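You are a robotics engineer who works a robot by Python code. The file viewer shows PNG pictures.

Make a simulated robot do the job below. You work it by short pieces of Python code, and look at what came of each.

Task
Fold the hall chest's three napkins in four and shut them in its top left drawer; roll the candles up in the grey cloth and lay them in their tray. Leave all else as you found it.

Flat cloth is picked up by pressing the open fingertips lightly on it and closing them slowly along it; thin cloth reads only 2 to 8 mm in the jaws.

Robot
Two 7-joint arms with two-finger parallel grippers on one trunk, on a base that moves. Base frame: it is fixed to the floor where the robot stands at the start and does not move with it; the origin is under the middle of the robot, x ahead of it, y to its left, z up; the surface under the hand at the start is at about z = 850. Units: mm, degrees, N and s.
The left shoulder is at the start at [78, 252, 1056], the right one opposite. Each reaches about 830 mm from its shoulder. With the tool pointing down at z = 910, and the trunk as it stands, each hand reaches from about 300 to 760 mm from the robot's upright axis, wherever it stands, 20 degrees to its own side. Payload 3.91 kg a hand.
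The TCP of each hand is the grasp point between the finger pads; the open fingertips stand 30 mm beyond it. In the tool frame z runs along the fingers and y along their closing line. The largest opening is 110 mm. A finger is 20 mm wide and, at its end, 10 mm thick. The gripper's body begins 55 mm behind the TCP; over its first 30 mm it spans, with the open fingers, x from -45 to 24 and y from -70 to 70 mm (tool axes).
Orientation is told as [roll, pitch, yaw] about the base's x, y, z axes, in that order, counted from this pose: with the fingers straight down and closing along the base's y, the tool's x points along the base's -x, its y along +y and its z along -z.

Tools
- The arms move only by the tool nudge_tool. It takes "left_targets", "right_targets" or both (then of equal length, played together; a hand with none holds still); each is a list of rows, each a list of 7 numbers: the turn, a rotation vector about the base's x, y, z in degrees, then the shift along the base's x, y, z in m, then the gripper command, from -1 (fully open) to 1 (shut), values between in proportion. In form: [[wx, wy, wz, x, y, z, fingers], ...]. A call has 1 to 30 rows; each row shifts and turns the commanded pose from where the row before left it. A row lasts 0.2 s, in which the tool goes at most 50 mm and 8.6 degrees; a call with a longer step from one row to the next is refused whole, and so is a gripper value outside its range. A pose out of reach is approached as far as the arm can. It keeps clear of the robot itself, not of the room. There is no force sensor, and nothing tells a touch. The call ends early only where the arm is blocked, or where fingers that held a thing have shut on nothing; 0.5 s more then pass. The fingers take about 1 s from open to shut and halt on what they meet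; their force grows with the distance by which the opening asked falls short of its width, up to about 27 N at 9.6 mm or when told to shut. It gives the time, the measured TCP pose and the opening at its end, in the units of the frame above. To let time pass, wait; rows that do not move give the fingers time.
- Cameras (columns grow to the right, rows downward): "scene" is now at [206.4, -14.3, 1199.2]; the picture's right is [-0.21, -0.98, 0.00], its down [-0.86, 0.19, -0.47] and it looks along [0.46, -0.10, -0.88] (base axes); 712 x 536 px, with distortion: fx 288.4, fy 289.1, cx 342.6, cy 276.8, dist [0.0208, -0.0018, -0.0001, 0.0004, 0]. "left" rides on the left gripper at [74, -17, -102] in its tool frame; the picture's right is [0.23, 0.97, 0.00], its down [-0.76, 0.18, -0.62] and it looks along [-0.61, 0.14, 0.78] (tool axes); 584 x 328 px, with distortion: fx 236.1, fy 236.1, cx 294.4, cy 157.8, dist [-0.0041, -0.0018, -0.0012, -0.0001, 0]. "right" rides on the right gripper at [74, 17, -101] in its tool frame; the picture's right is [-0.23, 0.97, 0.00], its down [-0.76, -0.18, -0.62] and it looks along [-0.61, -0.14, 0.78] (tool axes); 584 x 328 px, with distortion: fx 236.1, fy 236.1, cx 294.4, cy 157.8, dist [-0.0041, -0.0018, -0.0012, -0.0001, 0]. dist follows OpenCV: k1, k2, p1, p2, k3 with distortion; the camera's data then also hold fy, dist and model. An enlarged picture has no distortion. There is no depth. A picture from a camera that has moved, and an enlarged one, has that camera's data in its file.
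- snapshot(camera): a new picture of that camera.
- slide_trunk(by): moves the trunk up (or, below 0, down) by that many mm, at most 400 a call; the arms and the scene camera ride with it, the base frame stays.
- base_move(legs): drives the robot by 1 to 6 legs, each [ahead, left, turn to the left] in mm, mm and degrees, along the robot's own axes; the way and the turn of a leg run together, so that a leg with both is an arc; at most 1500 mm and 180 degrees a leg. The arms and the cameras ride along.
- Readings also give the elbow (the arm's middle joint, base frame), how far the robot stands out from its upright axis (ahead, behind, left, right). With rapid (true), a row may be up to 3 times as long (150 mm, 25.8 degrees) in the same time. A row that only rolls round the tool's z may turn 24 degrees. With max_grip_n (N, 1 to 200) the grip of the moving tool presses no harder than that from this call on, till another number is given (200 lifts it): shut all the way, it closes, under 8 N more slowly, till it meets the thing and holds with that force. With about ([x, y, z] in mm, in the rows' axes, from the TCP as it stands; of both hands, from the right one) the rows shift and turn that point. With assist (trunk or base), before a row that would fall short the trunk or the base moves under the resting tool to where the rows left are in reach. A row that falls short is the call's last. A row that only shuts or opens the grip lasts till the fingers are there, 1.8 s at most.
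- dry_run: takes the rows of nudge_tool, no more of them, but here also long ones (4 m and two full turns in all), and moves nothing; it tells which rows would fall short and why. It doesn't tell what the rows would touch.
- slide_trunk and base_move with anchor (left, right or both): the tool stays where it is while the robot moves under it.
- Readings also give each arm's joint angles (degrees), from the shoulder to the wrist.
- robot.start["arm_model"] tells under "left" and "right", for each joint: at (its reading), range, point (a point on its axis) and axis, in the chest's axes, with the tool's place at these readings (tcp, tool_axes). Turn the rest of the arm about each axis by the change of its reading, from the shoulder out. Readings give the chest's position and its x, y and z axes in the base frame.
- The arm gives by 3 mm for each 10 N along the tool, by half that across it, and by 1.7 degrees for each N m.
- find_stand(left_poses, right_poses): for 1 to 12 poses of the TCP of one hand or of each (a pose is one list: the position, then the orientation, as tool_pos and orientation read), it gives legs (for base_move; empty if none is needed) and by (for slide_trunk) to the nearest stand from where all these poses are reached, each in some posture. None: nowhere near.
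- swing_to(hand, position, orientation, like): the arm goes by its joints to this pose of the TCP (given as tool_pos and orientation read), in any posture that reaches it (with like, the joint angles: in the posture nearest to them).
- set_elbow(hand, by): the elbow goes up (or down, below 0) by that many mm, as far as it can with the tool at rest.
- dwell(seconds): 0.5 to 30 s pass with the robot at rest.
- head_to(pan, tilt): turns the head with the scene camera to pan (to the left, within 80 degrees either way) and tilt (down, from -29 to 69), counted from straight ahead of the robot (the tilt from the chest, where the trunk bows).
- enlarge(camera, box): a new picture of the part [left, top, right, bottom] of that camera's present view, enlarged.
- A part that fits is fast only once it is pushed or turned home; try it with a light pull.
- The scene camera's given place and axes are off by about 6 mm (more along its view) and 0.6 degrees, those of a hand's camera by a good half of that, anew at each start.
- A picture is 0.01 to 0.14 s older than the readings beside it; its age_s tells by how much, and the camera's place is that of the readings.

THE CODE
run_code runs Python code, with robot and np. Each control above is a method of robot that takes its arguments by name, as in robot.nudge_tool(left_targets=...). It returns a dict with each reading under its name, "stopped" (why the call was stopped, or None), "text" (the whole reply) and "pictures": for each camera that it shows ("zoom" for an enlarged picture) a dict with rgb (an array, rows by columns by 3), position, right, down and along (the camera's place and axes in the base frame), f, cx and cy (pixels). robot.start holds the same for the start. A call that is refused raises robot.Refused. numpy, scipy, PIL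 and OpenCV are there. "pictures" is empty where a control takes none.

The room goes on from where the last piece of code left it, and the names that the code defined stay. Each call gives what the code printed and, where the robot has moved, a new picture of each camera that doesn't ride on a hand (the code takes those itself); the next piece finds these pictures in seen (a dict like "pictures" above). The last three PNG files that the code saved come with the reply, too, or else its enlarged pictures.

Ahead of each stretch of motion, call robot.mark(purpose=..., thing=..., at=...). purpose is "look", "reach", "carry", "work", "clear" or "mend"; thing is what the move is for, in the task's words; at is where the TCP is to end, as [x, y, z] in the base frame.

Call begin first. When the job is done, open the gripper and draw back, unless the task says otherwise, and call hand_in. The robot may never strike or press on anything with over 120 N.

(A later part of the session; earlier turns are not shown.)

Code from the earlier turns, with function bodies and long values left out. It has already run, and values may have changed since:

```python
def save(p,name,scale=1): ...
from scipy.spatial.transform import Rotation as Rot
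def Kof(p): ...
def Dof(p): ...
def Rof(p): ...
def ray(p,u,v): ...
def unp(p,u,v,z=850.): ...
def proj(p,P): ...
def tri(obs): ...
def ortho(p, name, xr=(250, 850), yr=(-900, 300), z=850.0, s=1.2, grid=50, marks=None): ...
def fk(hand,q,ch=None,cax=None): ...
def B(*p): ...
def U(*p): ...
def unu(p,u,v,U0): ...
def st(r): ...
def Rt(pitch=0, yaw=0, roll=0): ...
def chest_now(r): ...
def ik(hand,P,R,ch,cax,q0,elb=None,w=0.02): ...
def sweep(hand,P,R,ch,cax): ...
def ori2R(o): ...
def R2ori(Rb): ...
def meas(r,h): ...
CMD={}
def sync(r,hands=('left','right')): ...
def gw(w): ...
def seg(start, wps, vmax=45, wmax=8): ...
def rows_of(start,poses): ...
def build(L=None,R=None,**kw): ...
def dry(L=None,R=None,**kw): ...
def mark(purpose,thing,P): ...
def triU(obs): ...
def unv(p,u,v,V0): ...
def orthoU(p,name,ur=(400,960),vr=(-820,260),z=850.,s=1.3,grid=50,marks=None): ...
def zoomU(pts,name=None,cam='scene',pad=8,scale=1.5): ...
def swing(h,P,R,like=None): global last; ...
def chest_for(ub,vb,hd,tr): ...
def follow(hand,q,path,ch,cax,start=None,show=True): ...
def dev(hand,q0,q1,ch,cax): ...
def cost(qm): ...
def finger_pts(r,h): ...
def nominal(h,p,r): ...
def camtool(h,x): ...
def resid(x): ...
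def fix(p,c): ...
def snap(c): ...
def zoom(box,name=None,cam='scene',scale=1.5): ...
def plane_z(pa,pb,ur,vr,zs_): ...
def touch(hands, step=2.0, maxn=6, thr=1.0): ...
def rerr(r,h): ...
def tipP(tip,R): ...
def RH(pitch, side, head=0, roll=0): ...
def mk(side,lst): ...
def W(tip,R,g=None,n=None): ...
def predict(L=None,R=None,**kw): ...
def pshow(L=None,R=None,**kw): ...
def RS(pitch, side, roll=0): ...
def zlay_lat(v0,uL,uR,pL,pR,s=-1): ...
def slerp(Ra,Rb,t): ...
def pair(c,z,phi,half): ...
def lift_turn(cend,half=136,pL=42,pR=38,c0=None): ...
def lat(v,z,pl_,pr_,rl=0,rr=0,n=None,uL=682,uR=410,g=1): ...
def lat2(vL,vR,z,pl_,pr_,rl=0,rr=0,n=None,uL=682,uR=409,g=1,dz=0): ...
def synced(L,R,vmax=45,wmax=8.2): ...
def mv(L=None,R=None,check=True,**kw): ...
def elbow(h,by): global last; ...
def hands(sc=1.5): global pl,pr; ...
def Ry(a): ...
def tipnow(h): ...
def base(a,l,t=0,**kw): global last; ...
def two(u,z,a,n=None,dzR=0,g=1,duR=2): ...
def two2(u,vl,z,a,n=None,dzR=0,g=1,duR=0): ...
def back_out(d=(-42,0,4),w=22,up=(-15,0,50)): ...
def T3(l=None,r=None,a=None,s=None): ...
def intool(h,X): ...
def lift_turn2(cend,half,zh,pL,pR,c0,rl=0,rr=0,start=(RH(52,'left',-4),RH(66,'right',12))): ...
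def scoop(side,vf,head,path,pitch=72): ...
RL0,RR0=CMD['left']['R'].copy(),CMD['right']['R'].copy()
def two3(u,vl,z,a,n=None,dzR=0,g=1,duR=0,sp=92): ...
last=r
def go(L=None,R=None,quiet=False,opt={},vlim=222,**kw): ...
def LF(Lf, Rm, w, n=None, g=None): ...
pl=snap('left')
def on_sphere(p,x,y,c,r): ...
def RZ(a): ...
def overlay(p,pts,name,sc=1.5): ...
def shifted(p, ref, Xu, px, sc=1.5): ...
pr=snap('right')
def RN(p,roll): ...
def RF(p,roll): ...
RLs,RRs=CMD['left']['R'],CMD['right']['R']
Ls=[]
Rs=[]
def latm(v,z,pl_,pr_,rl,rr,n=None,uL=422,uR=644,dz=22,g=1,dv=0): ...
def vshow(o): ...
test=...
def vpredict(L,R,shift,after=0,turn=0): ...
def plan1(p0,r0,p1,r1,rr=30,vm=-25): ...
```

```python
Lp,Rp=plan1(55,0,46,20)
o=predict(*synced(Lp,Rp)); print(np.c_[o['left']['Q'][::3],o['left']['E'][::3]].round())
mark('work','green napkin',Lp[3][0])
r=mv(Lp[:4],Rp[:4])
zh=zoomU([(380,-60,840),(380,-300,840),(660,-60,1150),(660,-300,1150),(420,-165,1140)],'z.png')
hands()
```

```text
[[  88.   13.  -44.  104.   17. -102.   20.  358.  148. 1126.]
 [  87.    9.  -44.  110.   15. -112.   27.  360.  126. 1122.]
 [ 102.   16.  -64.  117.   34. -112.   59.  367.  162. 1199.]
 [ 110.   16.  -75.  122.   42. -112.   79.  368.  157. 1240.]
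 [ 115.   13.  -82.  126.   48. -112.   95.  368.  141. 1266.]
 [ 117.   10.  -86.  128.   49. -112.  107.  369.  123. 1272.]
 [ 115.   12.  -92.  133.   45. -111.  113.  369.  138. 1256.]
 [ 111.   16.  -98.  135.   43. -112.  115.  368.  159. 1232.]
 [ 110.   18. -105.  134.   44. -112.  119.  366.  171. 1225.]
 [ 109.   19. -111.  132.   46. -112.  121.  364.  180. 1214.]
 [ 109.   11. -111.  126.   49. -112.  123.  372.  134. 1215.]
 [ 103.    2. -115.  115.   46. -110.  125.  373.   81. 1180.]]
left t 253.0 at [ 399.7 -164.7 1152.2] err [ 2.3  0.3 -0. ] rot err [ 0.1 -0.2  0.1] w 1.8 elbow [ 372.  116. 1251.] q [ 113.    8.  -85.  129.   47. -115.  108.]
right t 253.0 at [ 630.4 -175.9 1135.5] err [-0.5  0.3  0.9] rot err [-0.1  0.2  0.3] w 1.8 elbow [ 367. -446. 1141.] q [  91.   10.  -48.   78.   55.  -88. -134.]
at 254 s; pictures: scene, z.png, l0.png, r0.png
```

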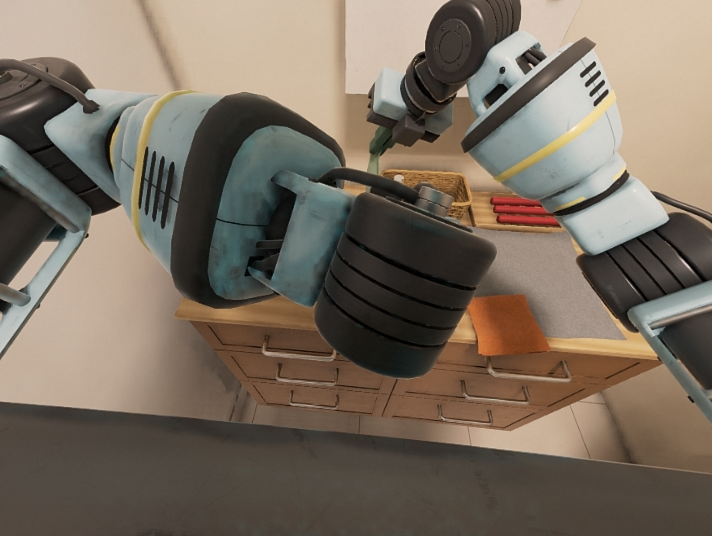

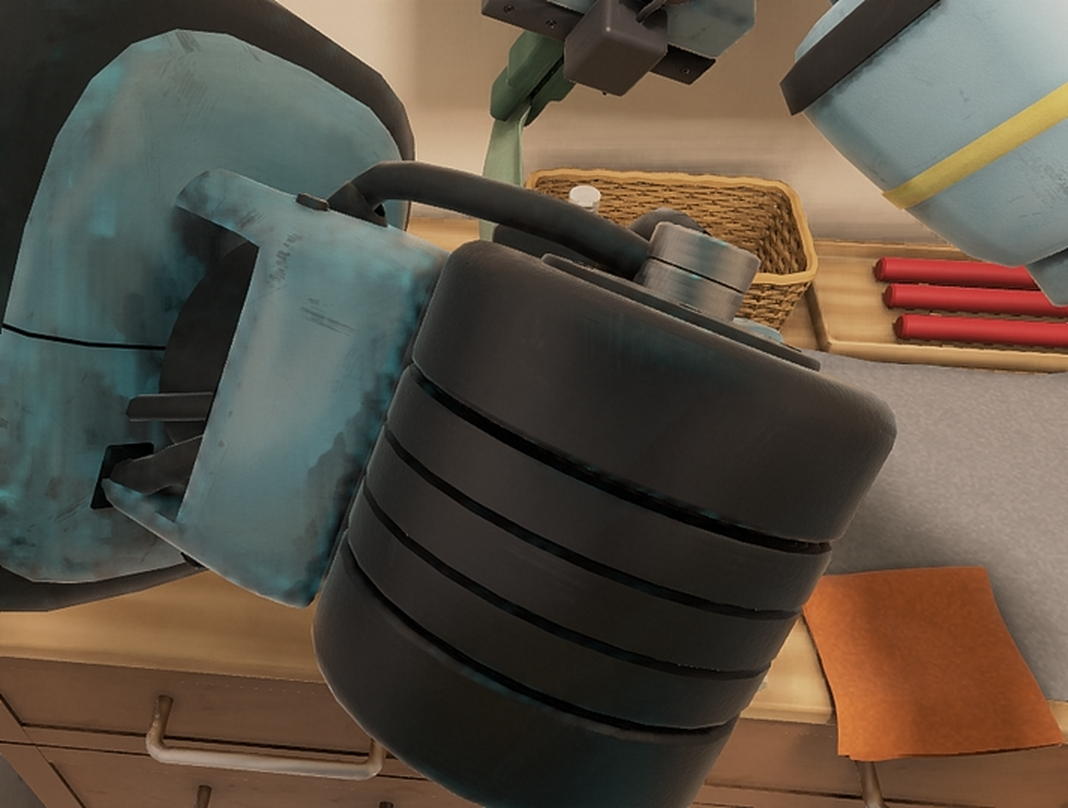

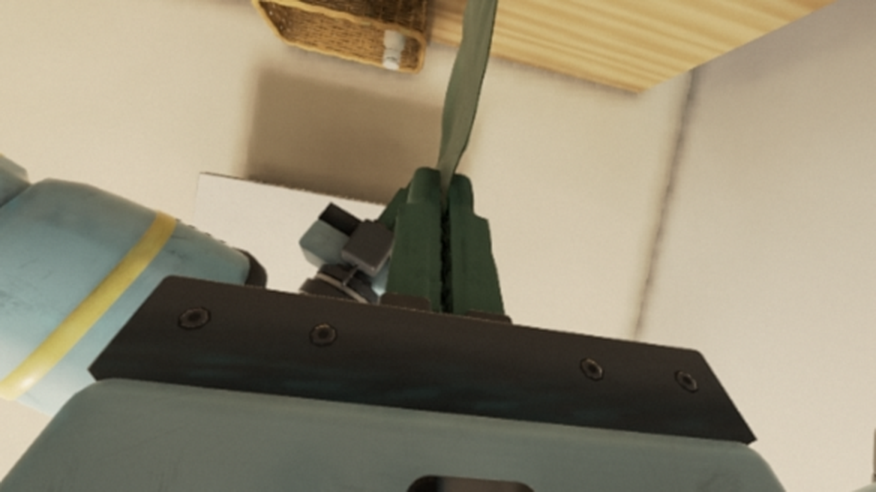

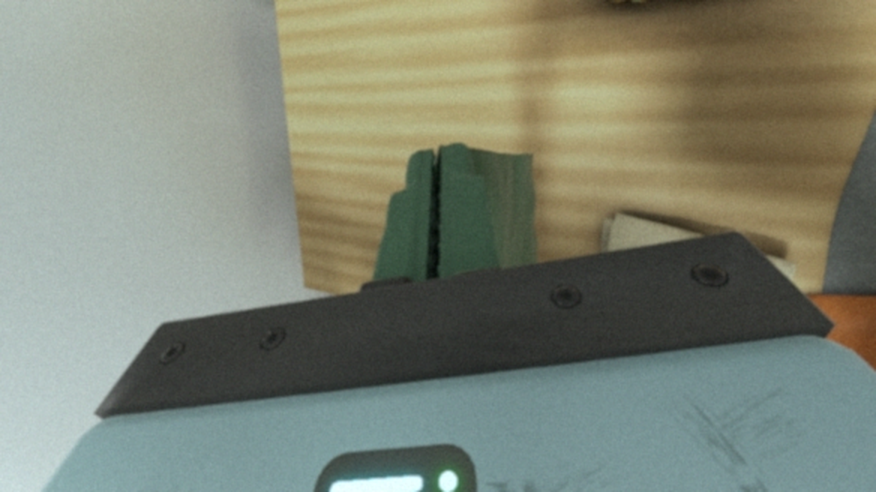

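```python
for V0 in (-150,-160,-170,-180): print(V0,unv(pr,533/1.5,153/1.5,V0).round(1))
for z_ in (860,870,880): print(z_,U(unp(pr,533/1.5,153/1.5,z_)).round(1))
print('beige far-left',U(unp(pr,615/1.5,213/1.5,860)).round(1), U(pr['position']).round())
zr=zoom((250,60,450,200),'zr.png','right')
```

```text
-150 [ 647.5 -150.   864.3]
-160 [ 647.6 -160.   912. ]
-170 [ 647.8 -170.   959.6]
-180 [ 648.  -180.  1007.3]
860 [ 647.5 -149.1  860. ]
870 [ 647.5 -151.2  870. ]
880 [ 647.5 -153.3  880. ]
beige far-left [ 589. -231.  860.] [ 649. -229. 1241.]
at 254 s; pictures: zr.png
```

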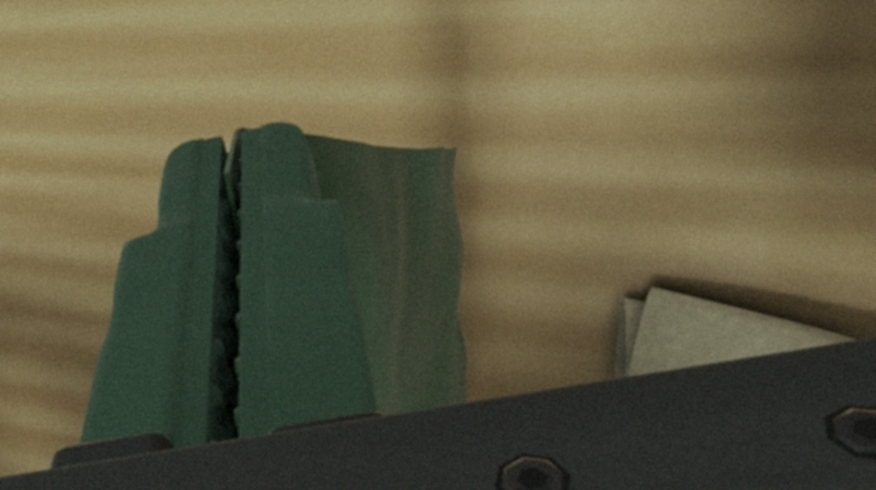

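```python
T=[latm(-135,1083,55,28,3,24,2),latm(-98,1056,53,29,8,26,2),latm(-48,1003,50,30,15,28,3),latm(5,950,46,32,22,30,4)]
Lq=[t[0] for t in T];Rq=[t[1] for t in T]
o=predict(*synced(Lq,Rq)); print(np.c_[o['left']['Q'],o['left']['E']].round()); pshow(Lq,Rq)
```

```text
[[ 117.   10.  -91.  131.   49. -112.  113.  369.  125. 1271.]
 [ 117.   11.  -94.  132.   49. -112.  115.  368.  133. 1268.]
 [ 117.   13.  -96.  133.   49. -112.  117.  367.  142. 1268.]
 [ 117.   15.  -99.  134.   50. -112.  118.  366.  151. 1267.]
 [ 117.   16. -102.  135.   50. -112.  119.  365.  158. 1262.]
 [ 116.   17. -105.  135.   49. -112.  120.  365.  165. 1255.]
 [ 115.   18. -107.  135.   48. -112.  121.  364.  173. 1247.]
 [ 114.   19. -109.  135.   47. -112.  121.  363.  180. 1240.]
 [ 113.   21. -111.  135.   47. -112.  121.  361.  187. 1234.]
 [ 112.   22. -113.  134.   46. -111.  121.  360.  193. 1227.]
 [ 111.   23. -115.  134.   45. -111.  121.  358.  200. 1221.]]
left max err 0.0 elbow v 125.0 200.0 min z 1221.0 end [ 358.  200. 1221.] q end [ 111.   23. -115.  134.   45. -111.  121.]
right max err 0.0 elbow v -439.0 -333.0 min z 1077.0 end [ 338. -333. 1077.] q end [  80.   -9.  -58.   56.   42.  -58. -136.]
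at 254 s; pictures: none, as the robot has not moved
```

```python
mark('work','green napkin',Lq[-1][0])
r=mv(Lq,Rq)
zh=zoomU([(380,60,840),(380,-260,840),(680,60,980),(680,-260,980)],'z.png')
hands()
```

```text
left t 256.9 at [403.4  -4.7 991.3] err [ 1.4  1.6 -0. ] rot err [-0.2  0.1 -0.3] w 1.8 elbow [ 359.  171. 1282.] q [ 122.   17. -125.  134.   52. -100.  130.]
right t 256.9 at [630.2  -9.5 972.6] err [-0.1  0.5  0.6] rot err [ 0.1 -0.  -0.1] w 1.8 elbow [ 337. -333. 1077.] q [  80.   -9.  -58.   56.   42.  -58. -136.]
at 257 s; pictures: scene, z.png, l0.png, r0.png
```

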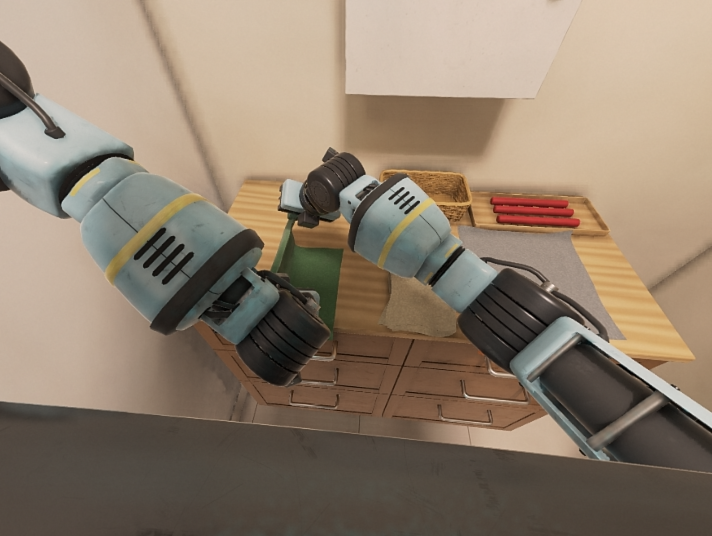

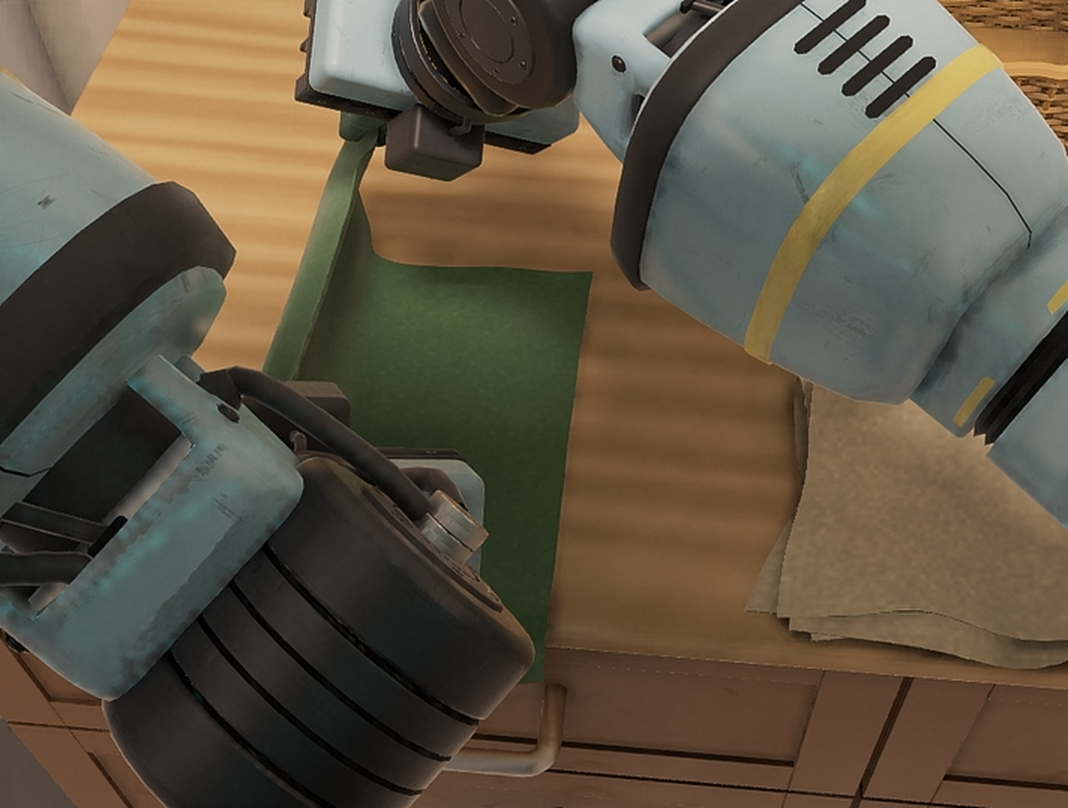

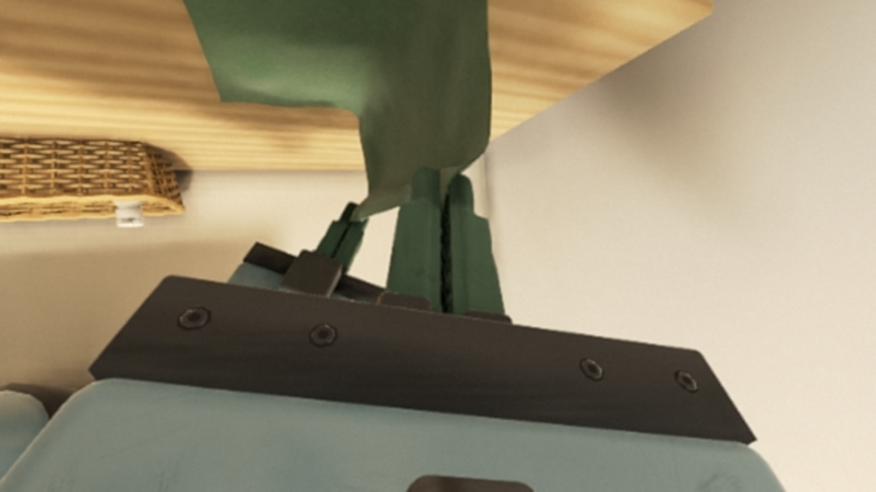

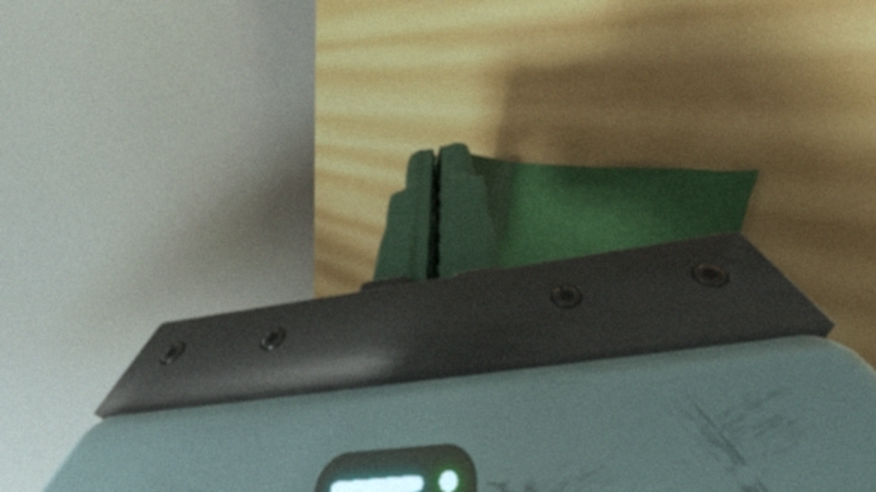

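```python
print('scene',[U(unp(zh,x/1.5,y/1.5,850)).round(1) for x,y in [(592,272),(565,480),(549,630),(543,683),(380,258)]], U(unp(zh,543/1.5,683/1.5,835)).round(1))
print('right',[U(unp(pr,x/1.5,y/1.5,850)).round(1) for x,y in [(758,170),(742,230),(540,166)]])
print('left',[U(unp(pl,x/1.5,y/1.5,850)).round(1) for x,y in [(220,101),(184,0),(340,109)]])
print(tipnow('left'),tipnow('right'))
```

```text
scene [array([ 655.6, -106.7,  850. ]), array([ 513.1, -105.9,  850. ]), array([ 429.9, -107. ,  850. ]), array([ 403.5, -107.3,  850. ]), array([655.7,  14.4, 850. ])] [ 410.6 -106.   835. ]
right [array([ 652.6, -107.8,  850. ]), array([ 623.7, -107.3,  850. ]), array([648.1,  -3.6, 850. ])]
left [array([643.6, -94.4, 850. ]), array([512. , -93.8, 850. ]), array([641.8,   8. , 850. ])]
[422.   5. 972.] [644.   5. 950.]
at 257 s; pictures: none, as the robot has not moved
```

```python
T=[latm(-25,940,46,32,22,31,2,dz=18),latm(-54,914,46,32,22,32,2,dz=13,dv=-1),latm(-74,885,46,32,22,33,2,dz=8,dv=-2),latm(-84,864,46,32,22,33,3,dz=4,dv=-3)]
Lq=[t[0] for t in T];Rq=[t[1] for t in T]
pshow(Lq,Rq)
mark('work','green napkin',Lq[-1][0])
r=mv(Lq,Rq)
zh=zoomU([(380,60,840),(380,-260,840),(680,60,900),(680,-260,900)],'z.png')
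hands()
```

```text
left max err 0.0 elbow v 64.0 152.0 min z 1190.0 end [ 373.   64. 1190.] q end [ 106.   -1. -128.  112.   48. -100.  134.]
right max err 0.0 elbow v -411.0 -348.0 min z 1021.0 end [ 315. -411. 1021.] q end [  69.    5.  -57.   63.   48.  -50. -146.]
left t 259.3 at [403.7 -94.3 887.5] err [1.7 0.9 0.2] rot err [ 0.1 -0.1  0.2] w 1.8 elbow [ 373.   63. 1193.] q [ 107.   -2. -129.  112.   49. -100.  135.]
right t 259.3 at [ 630.5 -102.8  885.5] err [-0.2  0.5  0.2] rot err [ 0.   0.2 -0.1] w 1.8 elbow [ 315. -411. 1021.] q [  69.    5.  -57.   63.   48.  -50. -146.]
at 259 s; pictures: scene, z.png, l0.png, r0.png
```

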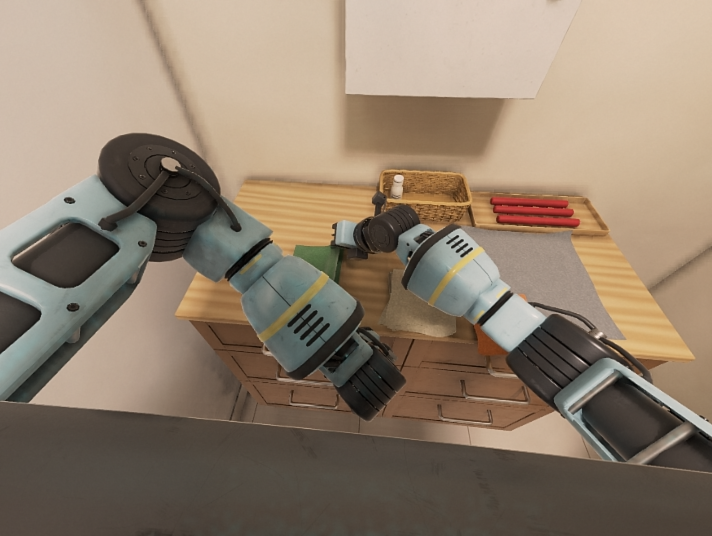

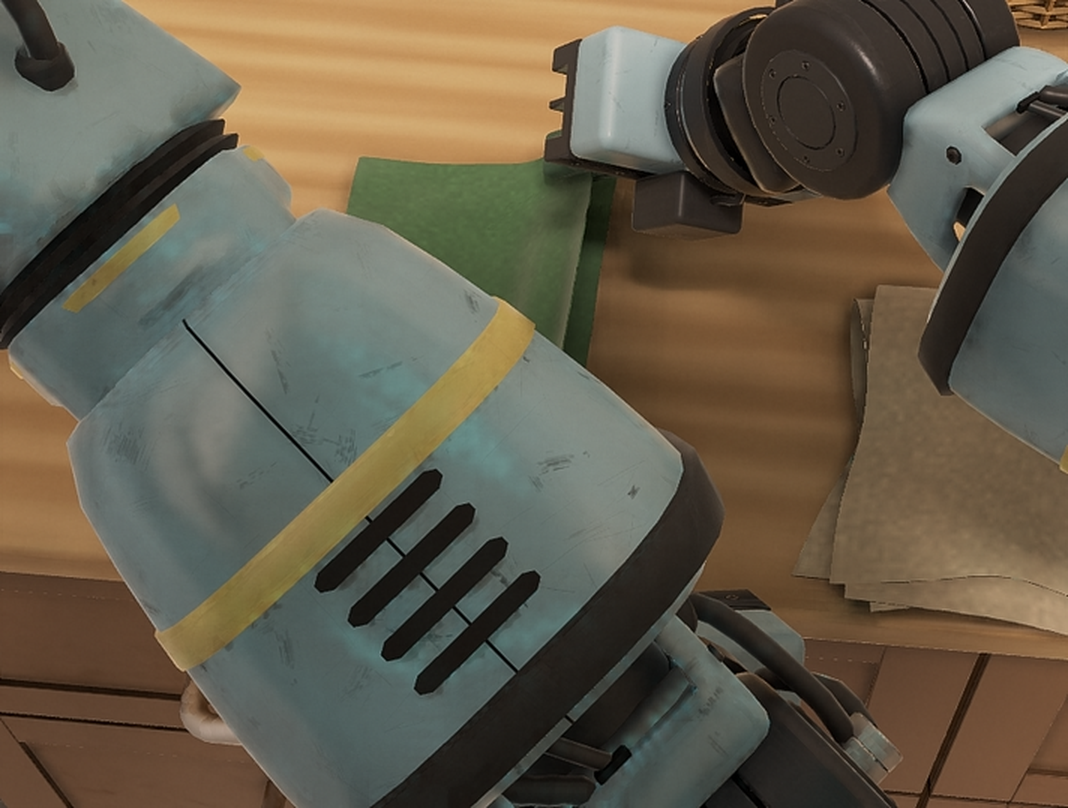

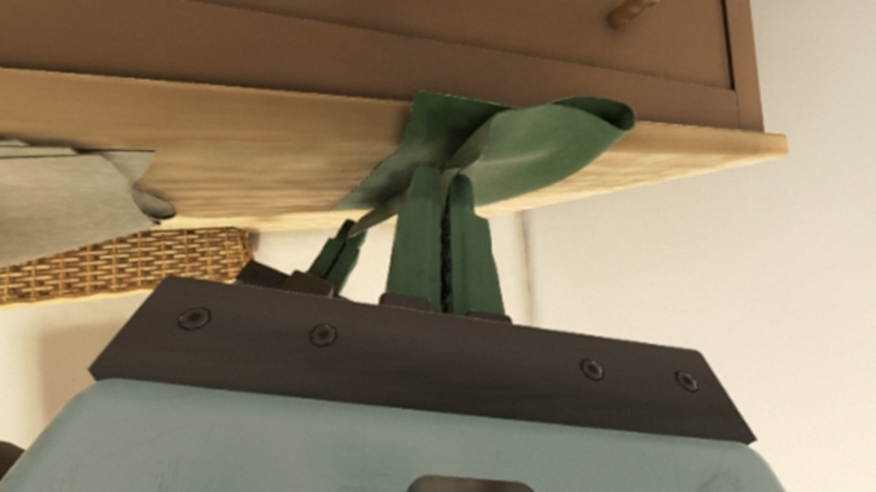

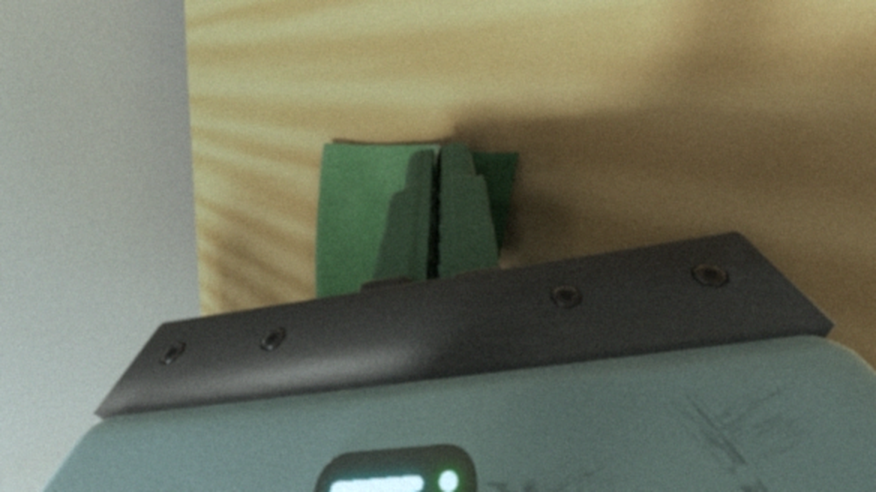

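```python
print(np.round(Rot.from_matrix(RL0@RH(72,'left',-18).T).as_rotvec(degrees=True),1), np.round(Rot.from_matrix(RR0@RH(72,'right',18).T).as_rotvec(degrees=True),1))
RLc,RRc=CMD['left']['R'],CMD['right']['R']
Lr=[W((422,-84,871),RLc,gw(22),2),W((421,-112,872),RLc,gw(22),3),W((418,-128,895),RLc,gw(22),2)]
Rr=[W((644,-87,868),RRc,gw(22),2),W((644,-116,869),RRc,gw(22),3),W((640,-135,895),RRc,gw(22),2)]
RLt=RH(60,'left',-25); RRt=RH(60,'right',18)
Lr2=Lr+[W((470,-120,940),slerp(RLc,RLt,0.5),gw(50),6),W((510,-90,930),RLt,gw(80),6)]
Rr2=Rr+[W((600,-200,950),slerp(RRc,RRt,0.5),gw(50),6),W((540,-220,940),RRt,gw(80),6)]
o=predict(*synced(Lr2,Rr2))
for h in o: print(h,o[h]['err']); print(np.c_[o[h]['Q'][::2],o[h]['E'][::2]].round())
```

```text
[0. 0. 0.] [0. 0. 0.]
left 7.946617717052851e-05
[[ 107.   -2. -128.  113.   49. -100.  135.  372.   63. 1194.]
 [ 107.   -3. -128.  111.   50. -100.  134.  372.   55. 1193.]
 [ 106.   -5. -126.  109.   51. -101.  133.  369.   41. 1190.]
 [ 108.   -7. -123.  109.   54. -103.  132.  368.   32. 1202.]
 [ 113.   -8. -128.  112.   50. -100.  122.  367.   27. 1227.]
 [ 118.   -9. -133.  116.   45.  -96.  113.  365.   24. 1254.]
 [ 123.   -9. -138.  119.   39.  -91.  104.  360.   23. 1282.]
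 [ 127.   -9. -144.  122.   31.  -84.   96.  355.   25. 1304.]
 [ 124.    2. -144.  124.   16.  -82.   77.  367.   87. 1287.]
 [ 122.   11. -144.  124.    4.  -73.   58.  365.  144. 1277.]
 [ 122.   19. -144.  123.   -3.  -61.   42.  355.  190. 1275.]]
right 5.732595416607156e-05
[[  69.    5.  -57.   64.   48.  -50. -146.  315. -412. 1022.]
 [  69.    6.  -56.   65.   49.  -50. -146.  315. -420. 1021.]
 [  68.    9.  -56.   68.   50.  -51. -147.  312. -437. 1019.]
 [  69.   13.  -55.   74.   51.  -55. -145.  312. -459. 1023.]
 [  64.   16.  -51.   83.   45.  -55. -132.  294. -480. 1006.]
 [  59.   19.  -46.   92.   38.  -57. -119.  274. -494.  989.]
 [  54.   20.  -42.   99.   32.  -60. -108.  254. -502.  973.]
 [  49.   19.  -38.  106.   24.  -62.  -97.  231. -498.  953.]
 [  42.   16.  -35.  111.   15.  -64.  -88.  203. -484.  931.]
 [  36.   12.  -33.  115.    6.  -66.  -79.  174. -465.  913.]
 [  31.    8.  -31.  118.   -3.  -68.  -71.  145. -441.  898.]]
at 259 s; pictures: none, as the robot has not moved
```

```python
ch,cax=chest_now(last)
o=predict(*synced(Lr,Rr)); q0=o['left']['Q'][-1]; q0r=o['right']['Q'][-1]
Pt=tipP((505,-25,925),RL0)
qt,e,pts=ik('left',Pt,RL0,ch,cax,np.array([30,-5,-28,110,0,-60,-74.])); print(qt.round(),e,pts[3].round())
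for s in np.linspace(0,1,9):
    pts,T=fk('left',q0+(qt-q0)*s,ch,cax); print(round(s,2),'elbow',pts[3].round(),'wrist',pts[5].round(),'tcp',pts[-1].round(),'dir',T[:,2].round(2))
def swivel(h,P,Rm,q):
    pts,T=fk(h,q,ch,cax); S,E,Wr=pts[1],pts[3],pts[5]; ax=(Wr-S)/np.linalg.norm(Wr-S)
    for a in range(0,-181,-20) if h=='x' else range(0,181,20):
        Et=S+Rot.from_rotvec(ax*np.radians(a*SG)).apply(E-S); q,e,p=ik(h,P,Rm,ch,cax,q,elb=Et,w=0.5); print(a,p[3].round(),q.round(),round(e,1))
Rm_=RH(55,'left',-15); P_=tipP((470,-165,935),Rm_)
o=predict(*synced(Lr+[(P_,Rm_,gw(60),8)],None)); SG=-1; swivel('left',P_,Rm_,o['left']['Q'][-1])
```

```text
[ 13.  14. -20. 125.   1. -44. -78.] 0.00011500290379786352 [ 45. 166. 888.]
0.0 elbow [ 368.   32. 1202.] wrist [ 271. -210. 1037.] tcp [ 398. -139.  914.] dir [ 0.67  0.37 -0.64]
0.12 elbow [ 362.   44. 1140.] wrist [ 244. -230. 1059.] tcp [ 341. -218.  896.] dir [ 0.51  0.06 -0.86]
0.25 elbow [ 344.   57. 1081.] wrist [ 239. -233. 1085.] tcp [ 307. -282.  914.] dir [ 0.36 -0.26 -0.9 ]
0.38 elbow [ 315.   72. 1026.] wrist [ 254. -220. 1104.] tcp [ 306. -320.  951.] dir [ 0.28 -0.53 -0.8 ]
0.5 elbow [276.  89. 978.] wrist [ 279. -191. 1108.] tcp [ 338. -325.  986.] dir [ 0.31 -0.7  -0.64]
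0.62 elbow [227. 106. 938.] wrist [ 305. -148. 1095.] tcp [ 389. -291. 1003.] dir [ 0.44 -0.76 -0.48]
0.75 elbow [171. 125. 909.] wrist [ 322.  -93. 1067.] tcp [ 440. -223.  995.] dir [ 0.62 -0.69 -0.38]
0.88 elbow [109. 145. 892.] wrist [ 323.  -29. 1030.] tcp [ 473. -128.  968.] dir [ 0.79 -0.52 -0.33]
1.0 elbow [ 45. 166. 888.] wrist [306.  40. 993.] tcp [478. -16. 934.] dir [ 0.9  -0.29 -0.31]
0 [ 343.   18. 1334.] [ 133.  -10. -144.  121.   26.  -66.   61.] 0.0
20 [ 368.   88. 1280.] [ 122.    2. -134.  121.   23.  -74.   43.] 0.0
40 [ 371.  143. 1207.] [ 109.   13. -121.  121.   18.  -80.   26.] 0.0
60 [ 351.  179. 1125.] [  93.   19. -106.  121.   12.  -85.    8.] 0.0
80 [ 311.  189. 1043.] [ 75.  21. -89. 121.   4. -88.  -9.] 0.0
100 [256. 174. 972.] [ 57.  19. -72. 121.  -4. -88. -27.] 0.0
120 [192. 135. 920.] [ 42.  11. -57. 121. -11. -85. -45.] 0.0
140 [127.  77. 892.] [ 29.   1. -44. 121. -18. -81. -63.] 0.0
160 [ 69.   6. 894.] [ 18. -12. -35. 121. -23. -74. -80.] 0.0
180 [ 43. -34. 906.] [ 13. -20. -30. 121. -25. -70. -89.] 0.1
at 259 s; pictures: none, as the robot has not moved
```

```python
RRt=RH(62,'right',18)
Lr2=Lr+[W((470,-165,935),Rm_,gw(60),9)]
Rr2=Rr[:2]+[W((636,-145,900),RRc,gw(22),2),W((545,-275,945),RRt,gw(60),9)]
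pshow(Lr2,Rr2)
mark('clear','green napkin',P_)
r=mv(Lr2,Rr2)
mark('reach','green napkin',(366,14,854))
elbow('left',-430)
zh=zoomU([(380,60,840),(380,-200,840),(680,60,900),(680,-200,900)],'z.png')
```

```text
left max err 0.0 elbow v -6.0 63.0 min z 1190.0 end [ 343.   18. 1334.] q end [ 133.  -10. -144.  121.   26.  -66.   61.]
right max err 0.0 elbow v -508.0 -412.0 min z 897.0 end [ 128. -471.  897.] q end [ 27.  13. -23. 121.   5. -64. -77.]
left t 264.3 at [ 447.8 -157.5  952.6] err [1.5 1.1 0.4] rot err [-0.1 -0.2  0. ] w 59.8 elbow [ 370.   99. 1270.] q [ 120.    4. -132.  122.   22.  -75.   41.]
right t 264.3 at [ 521.3 -283.2  960.4] err [1.5 0.  1.3] rot err [ 0.  -0.1  0.1] w 60.2 elbow [ 133. -480.  900.] q [ 28.  14. -24. 121.   5. -64. -75.]
Traceback (most recent call last):
  File "code144", line 8, in <module>
    elbow('left',-430)
    ~~~~~^^^^^^^^^^^^^
  File "code59", line 23, in elbow
    r=robot.set_elbow(hand=h,by=by); last=r; print(h,'elbow',U(r[h+'_elbow']).round(),'q',np.round(r[h+'_joint angles']),r['stopped'])
Refused: -430 is not a number from -400 to 400
at 264 s; pictures: scene
```

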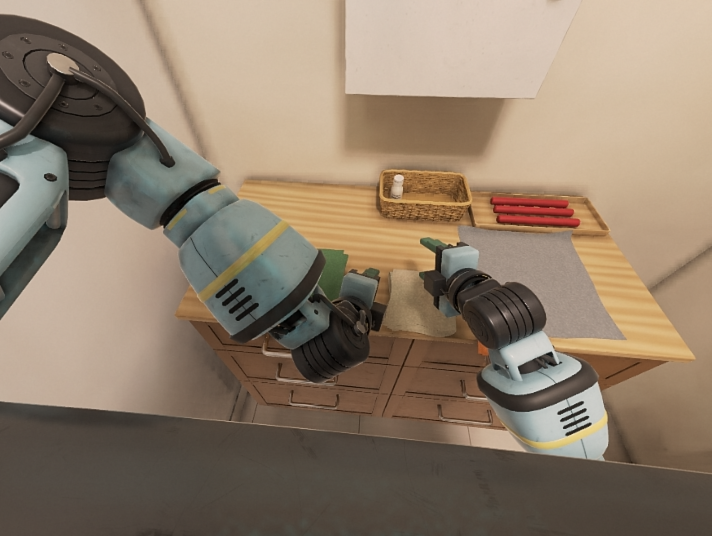

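```python
elbow('left',-365)
base(-130,50,0)
zh=zoomU([(380,60,840),(380,-200,840),(680,60,900),(680,-200,900)],'z.png')
hands()
```

```text
left elbow [164. 112. 904.] q [ 36.   7. -51. 121. -14. -84. -53.] None
base None [-127.5 -108.5    0. ] -5.2 tips [ 340.5 -115.3  934.9] [ 415.1 -225.8  946.5] w 59.8 60.2
at 269 s; pictures: scene, z.png, l0.png, r0.png
```

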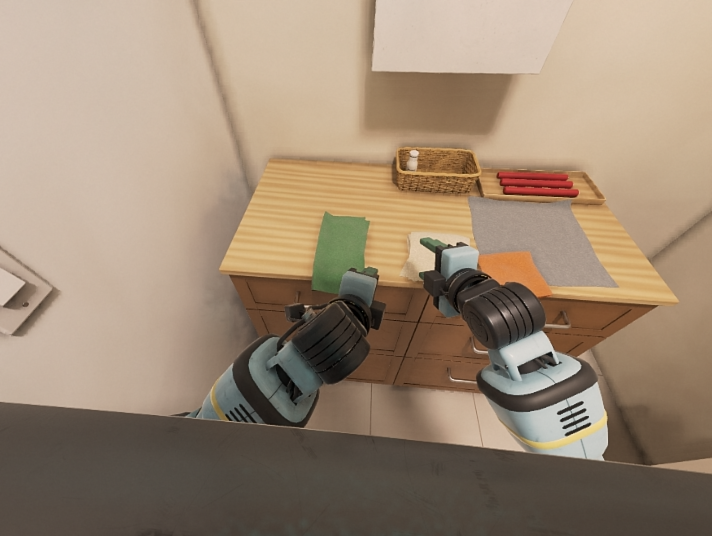

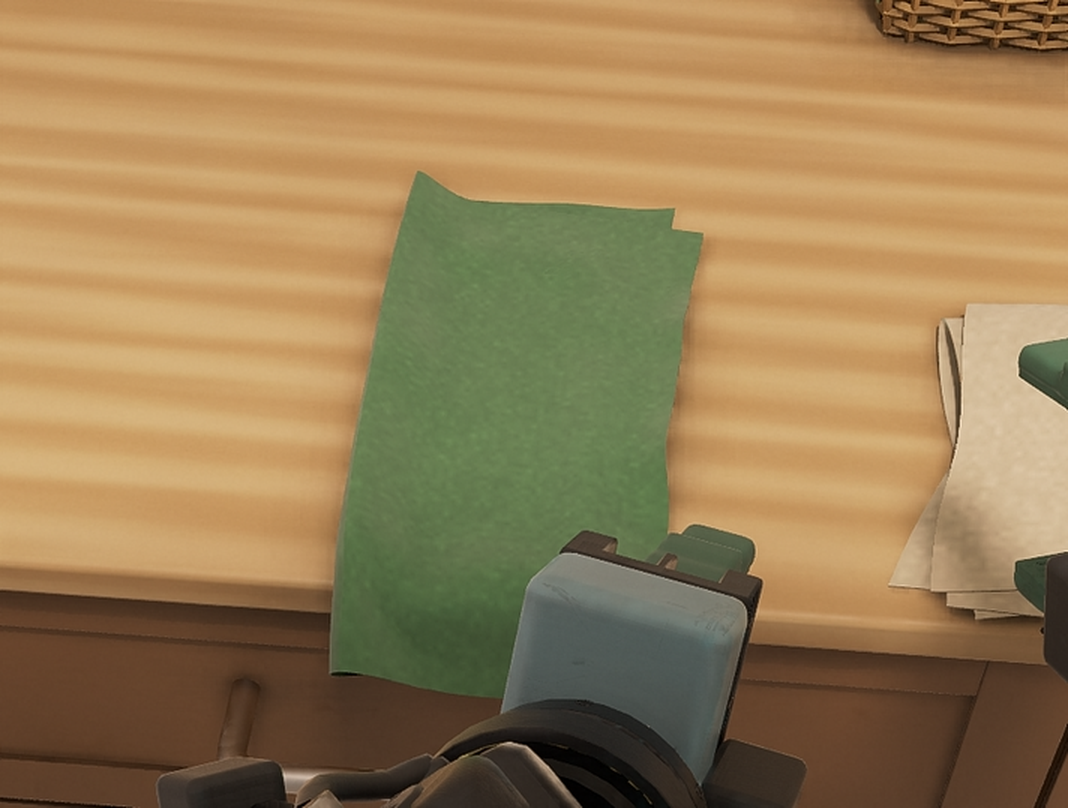

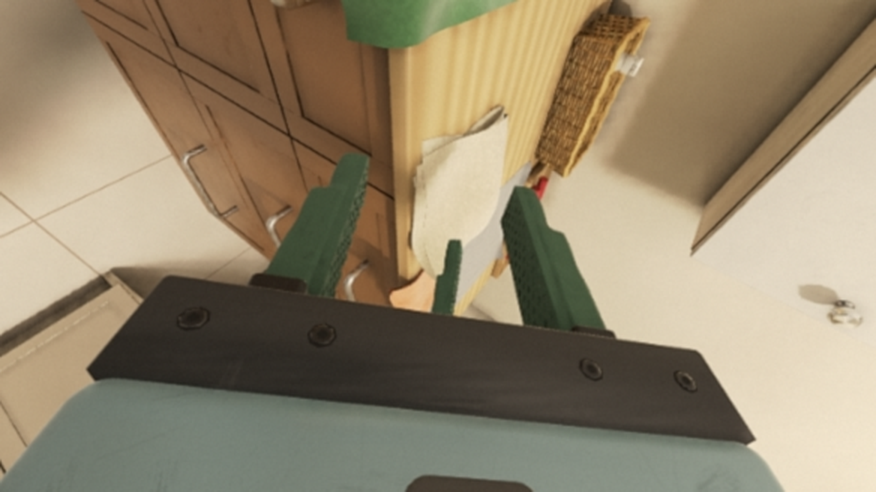

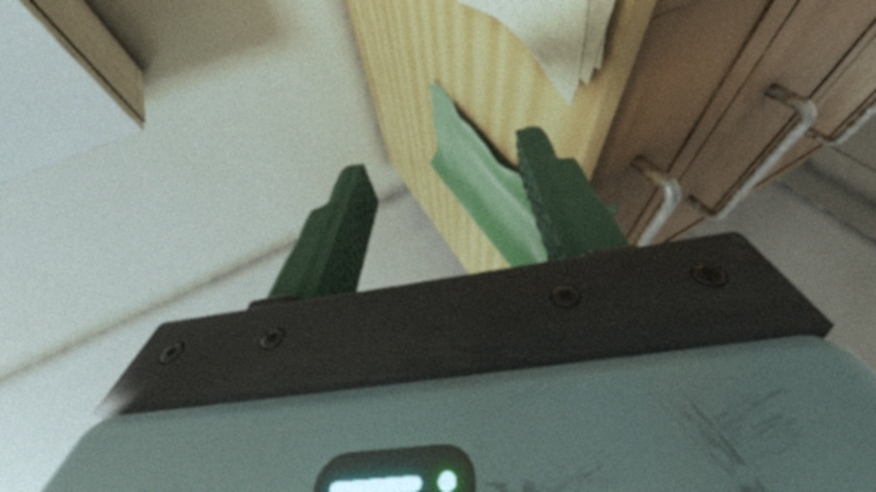

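```python
print([U(unp(zh,x/1.5,y/1.5,z_)).round(1) for x,y,z_ in [(330,674,850),(330,674,835),(500,698,835),(500,698,820),(334,590,855),(668,500,851),(703,234,850),(675,209,851),(418,171,870),(470,200,853),(780,615,848.4),(300,585,848.4)]])
for u_ in (405,415,425): print(u_, unu(pl,348/1.5,38/1.5,u_).round(1), unu(pl,390/1.5,47/1.5,u_).round(1))
print(U(unp(pl,420/1.5,44/1.5,852)).round(1),U(unp(pl,515/1.5,0,852)).round(1))
zl=zoom((170,0,370,80),'zl.png','left')
```

```text
[array([390.9,   2.9, 850. ]), array([401.3,   5.8, 835. ]), array([396.3, -57. , 835. ]), array([406.6, -55.8, 820. ]), array([424.6,   6.3, 855. ]), array([ 482.3, -113.1,  851. ]), array([ 636.7, -121.8,  850. ]), array([ 650.9, -109. ,  851. ]), array([643.2,   2.4, 870. ]), array([646.4, -19.3, 853. ]), array([ 432.7, -156.2,  848.4]), array([430.9,  20.5, 848.4])]
405 [ 405.  -108.8  815.7] [ 405.  -103.5  850.3]
415 [ 415.  -114.9  804.2] [ 415.  -109.3  841. ]
425 [ 425.  -121.1  792.7] [ 425.  -115.1  831.7]
[ 430.2 -108.7  852. ] [ 552.2 -110.4  852. ]
at 269 s; pictures: zl.png
```

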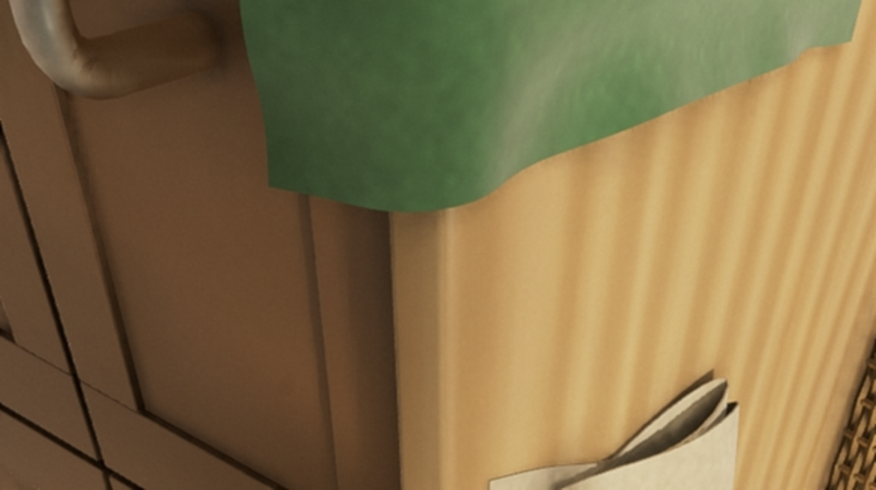

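```python
mark('reach','green napkin',(368,2,850))
L=[W((352,-45,895),slerp(CMD['left']['R'],RL0,0.6),gw(85),3)]+scoop('left',-7,-18,[(372,852,100,2),(395,841,100,2)])
R=[W((378,-160,905),slerp(CMD['right']['R'],RR0,0.6),gw(85),3)]+scoop('right',-99,18,[(372,852,100,2),(395,841,100,2)])
pshow(L,R)
r=mv(L,R)
hands()
zh=zoomU([(360,60,800),(360,-180,800),(520,60,900),(520,-180,900)],'z.png')
```

```text
left max err 0.0 elbow v 195.0 285.0 min z 902.0 end [-31. 272. 911.] q end [ 24.  26. -42. 108. -25. -35. -38.]
right max err 0.0 elbow v -415.0 -326.0 min z 880.0 end [ -68. -326.  883.] q end [ 16.  -3. -31. 100. -27. -31. -66.]
Traceback (most recent call last):
  File "code147", line 5, in <module>
    r=mv(L,R)
  File "code59", line 20, in mv
    return go(L,R,**kw)
  File "code96", line 11, in go
    return go1(L,R,quiet,opt,vlim,**kw)
  File "code41", line 15, in go
    raise RuntimeError('left elbow would reach v=%.0f; nothing moved'%o['E'][:,1].max())
RuntimeError: left elbow would reach v=285; nothing moved
at 269 s; pictures: scene
```

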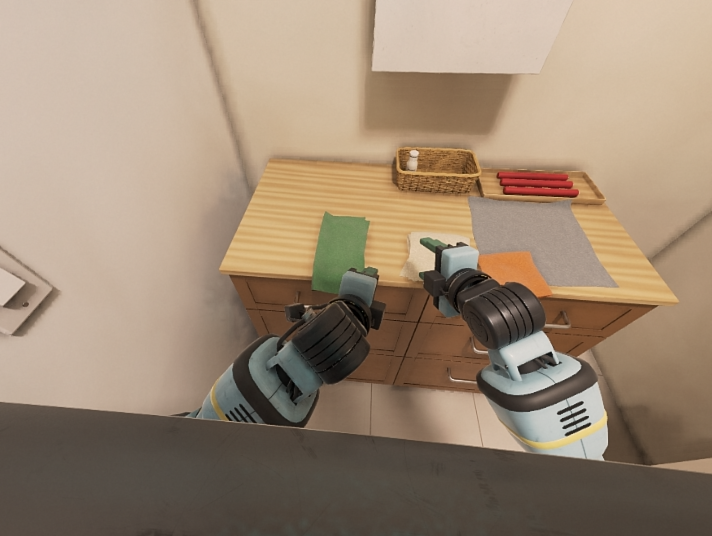

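```python
elbow('left',-25)
pshow(L,R)
```

```text
left elbow [ -1. 129. 892.] q [ 29.   1. -45. 121. -18. -81. -62.] None
left max err 0.0 elbow v 160.0 254.0 min z 888.0 end [-55. 242. 896.] q end [ 19.  20. -34. 108. -19. -32. -52.]
right max err 0.0 elbow v -415.0 -326.0 min z 880.0 end [ -68. -326.  882.] q end [ 16.  -3. -31. 100. -27. -31. -66.]
at 270 s; pictures: scene
```

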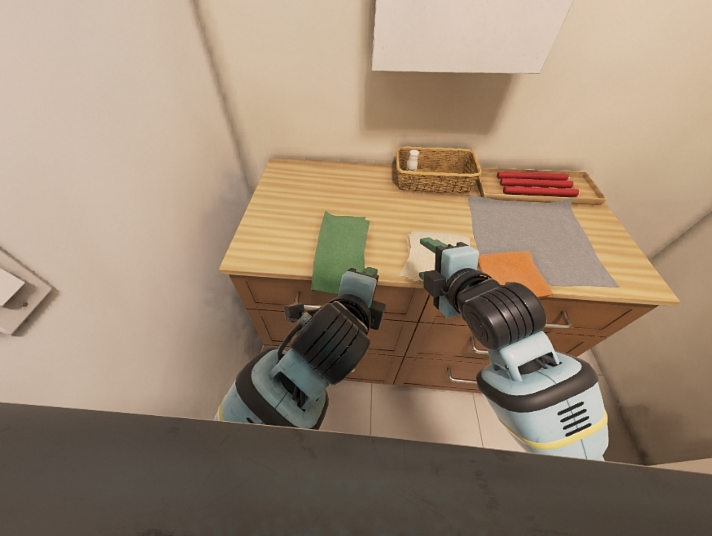

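```python
ch,cax=chest_now(last); q0=np.array(last['left_joint angles'],float)
wp=scoop('left',-7,-18,[(362,858,100,2)])[0]
qt,e,pts=ik('left',wp[0],RL0,ch,cax,np.array([12,5,-12,108,0,-32,-80.]),elb=np.array([-70,150,885.]),w=0.5); print(qt.round(),e,pts[3].round())
for s in np.linspace(0,1,6):
    pts,T=fk('left',q0+(qt-q0)*s,ch,cax); print(round(s,2),'elbow',pts[3].round(),'tip',(pts[-1]+T[:,2]*30).round(),'dir',T[:,2].round(2))
```

```text
[  6.   6. -17. 116.   1. -32. -89.] 0.16684169605990246 [-127.  169.  883.]
0.0 elbow [ -1. 128. 892.] tip [ 341. -115.  934.] dir [ 0.79 -0.21 -0.57]
0.2 elbow [-25. 136. 886.] tip [ 351. -104.  916.] dir [ 0.8  -0.27 -0.54]
0.4 elbow [-50. 144. 882.] tip [358. -86. 899.] dir [ 0.81 -0.31 -0.5 ]
0.6 elbow [-76. 152. 880.] tip [363. -62. 883.] dir [ 0.83 -0.33 -0.44]
0.8 elbow [-101.  160.  880.] tip [365. -30. 870.] dir [ 0.87 -0.32 -0.38]
1.0 elbow [-127.  169.  883.] tip [362.   9. 858.] dir [ 0.9  -0.29 -0.31]
at 270 s; pictures: none, as the robot has not moved
```

```python
mark('reach','green napkin',(368,2,850))
swing('left',wp[0],RL0,qt)
L=scoop('left',-7,-18,[(368,853,100,3),(376,848,100,2),(395,841,100,2)])
R=[W((378,-160,905),slerp(CMD['right']['R'],RR0,0.6),gw(85),3)]+scoop('right',-99,18,[(372,852,100,2),(395,841,100,2)])
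pshow(L,R)
r=mv(L,R)
hands()
zh=zoomU([(360,60,800),(360,-180,800),(520,60,900),(520,-180,900)],'z.png')
```

```text
stopped None; time_s 272.0; robot x, y, heading [-137.4, -96.1, -5.2]; stands out [560.0, 280.0, 340.0, 390.0]; chest position [-117.3, -97.9, 1220.1]; chest axes [[0.9505, -0.086, -0.2987], [0.0901, 0.9959, 0.0], [0.2975, -0.027, 0.9543]]; trunk travel left (down, up) [-469.0, 45.0]; head pan, tilt [5.0, 51.9]; 
left uvz [334.2  17.5 867. ] ori [72.0, -0.1, -113.3] w 59.8 elbow [-126.  177.  884.] q [6.3, 7.4, -18.3, 116.4, -0.3, -31.5, -86.1]
right uvz [ 390.1 -234.4  960.1] ori [-62.1, 0.1, 102.7] w 60.2 elbow [   2. -430.  900.] q [28.5, 14.2, -24.2, 121.4, 5.0, -64.0, -74.9]
left max err 0.0 elbow v 165.0 176.0 min z 881.0 end [-94. 165. 881.] q end [ 12.   5. -19. 108.  -0. -29. -86.]
right max err 0.0 elbow v -415.0 -326.0 min z 880.0 end [ -68. -326.  882.] q end [ 16.  -3. -31. 100. -27. -31. -66.]
left t 274.6 at [368.    6.2 850.6] err [ 0.1 -0.5  0.3] rot err [-0.1  0.1 -0. ] w 100.1 elbow [-93. 166. 881.] q [ 12.   6. -19. 108.  -1. -29. -86.]
right t 274.6 at [ 369.1 -113.7  849.6] err [ 1.2 -1.  -0.7] rot err [-0.  -0.   0.1] w 100.1 elbow [ -65. -331.  882.] q [ 17.  -2. -32. 100. -27. -31. -64.]
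at 275 s; pictures: scene, l0.png, r0.png, z.png
```

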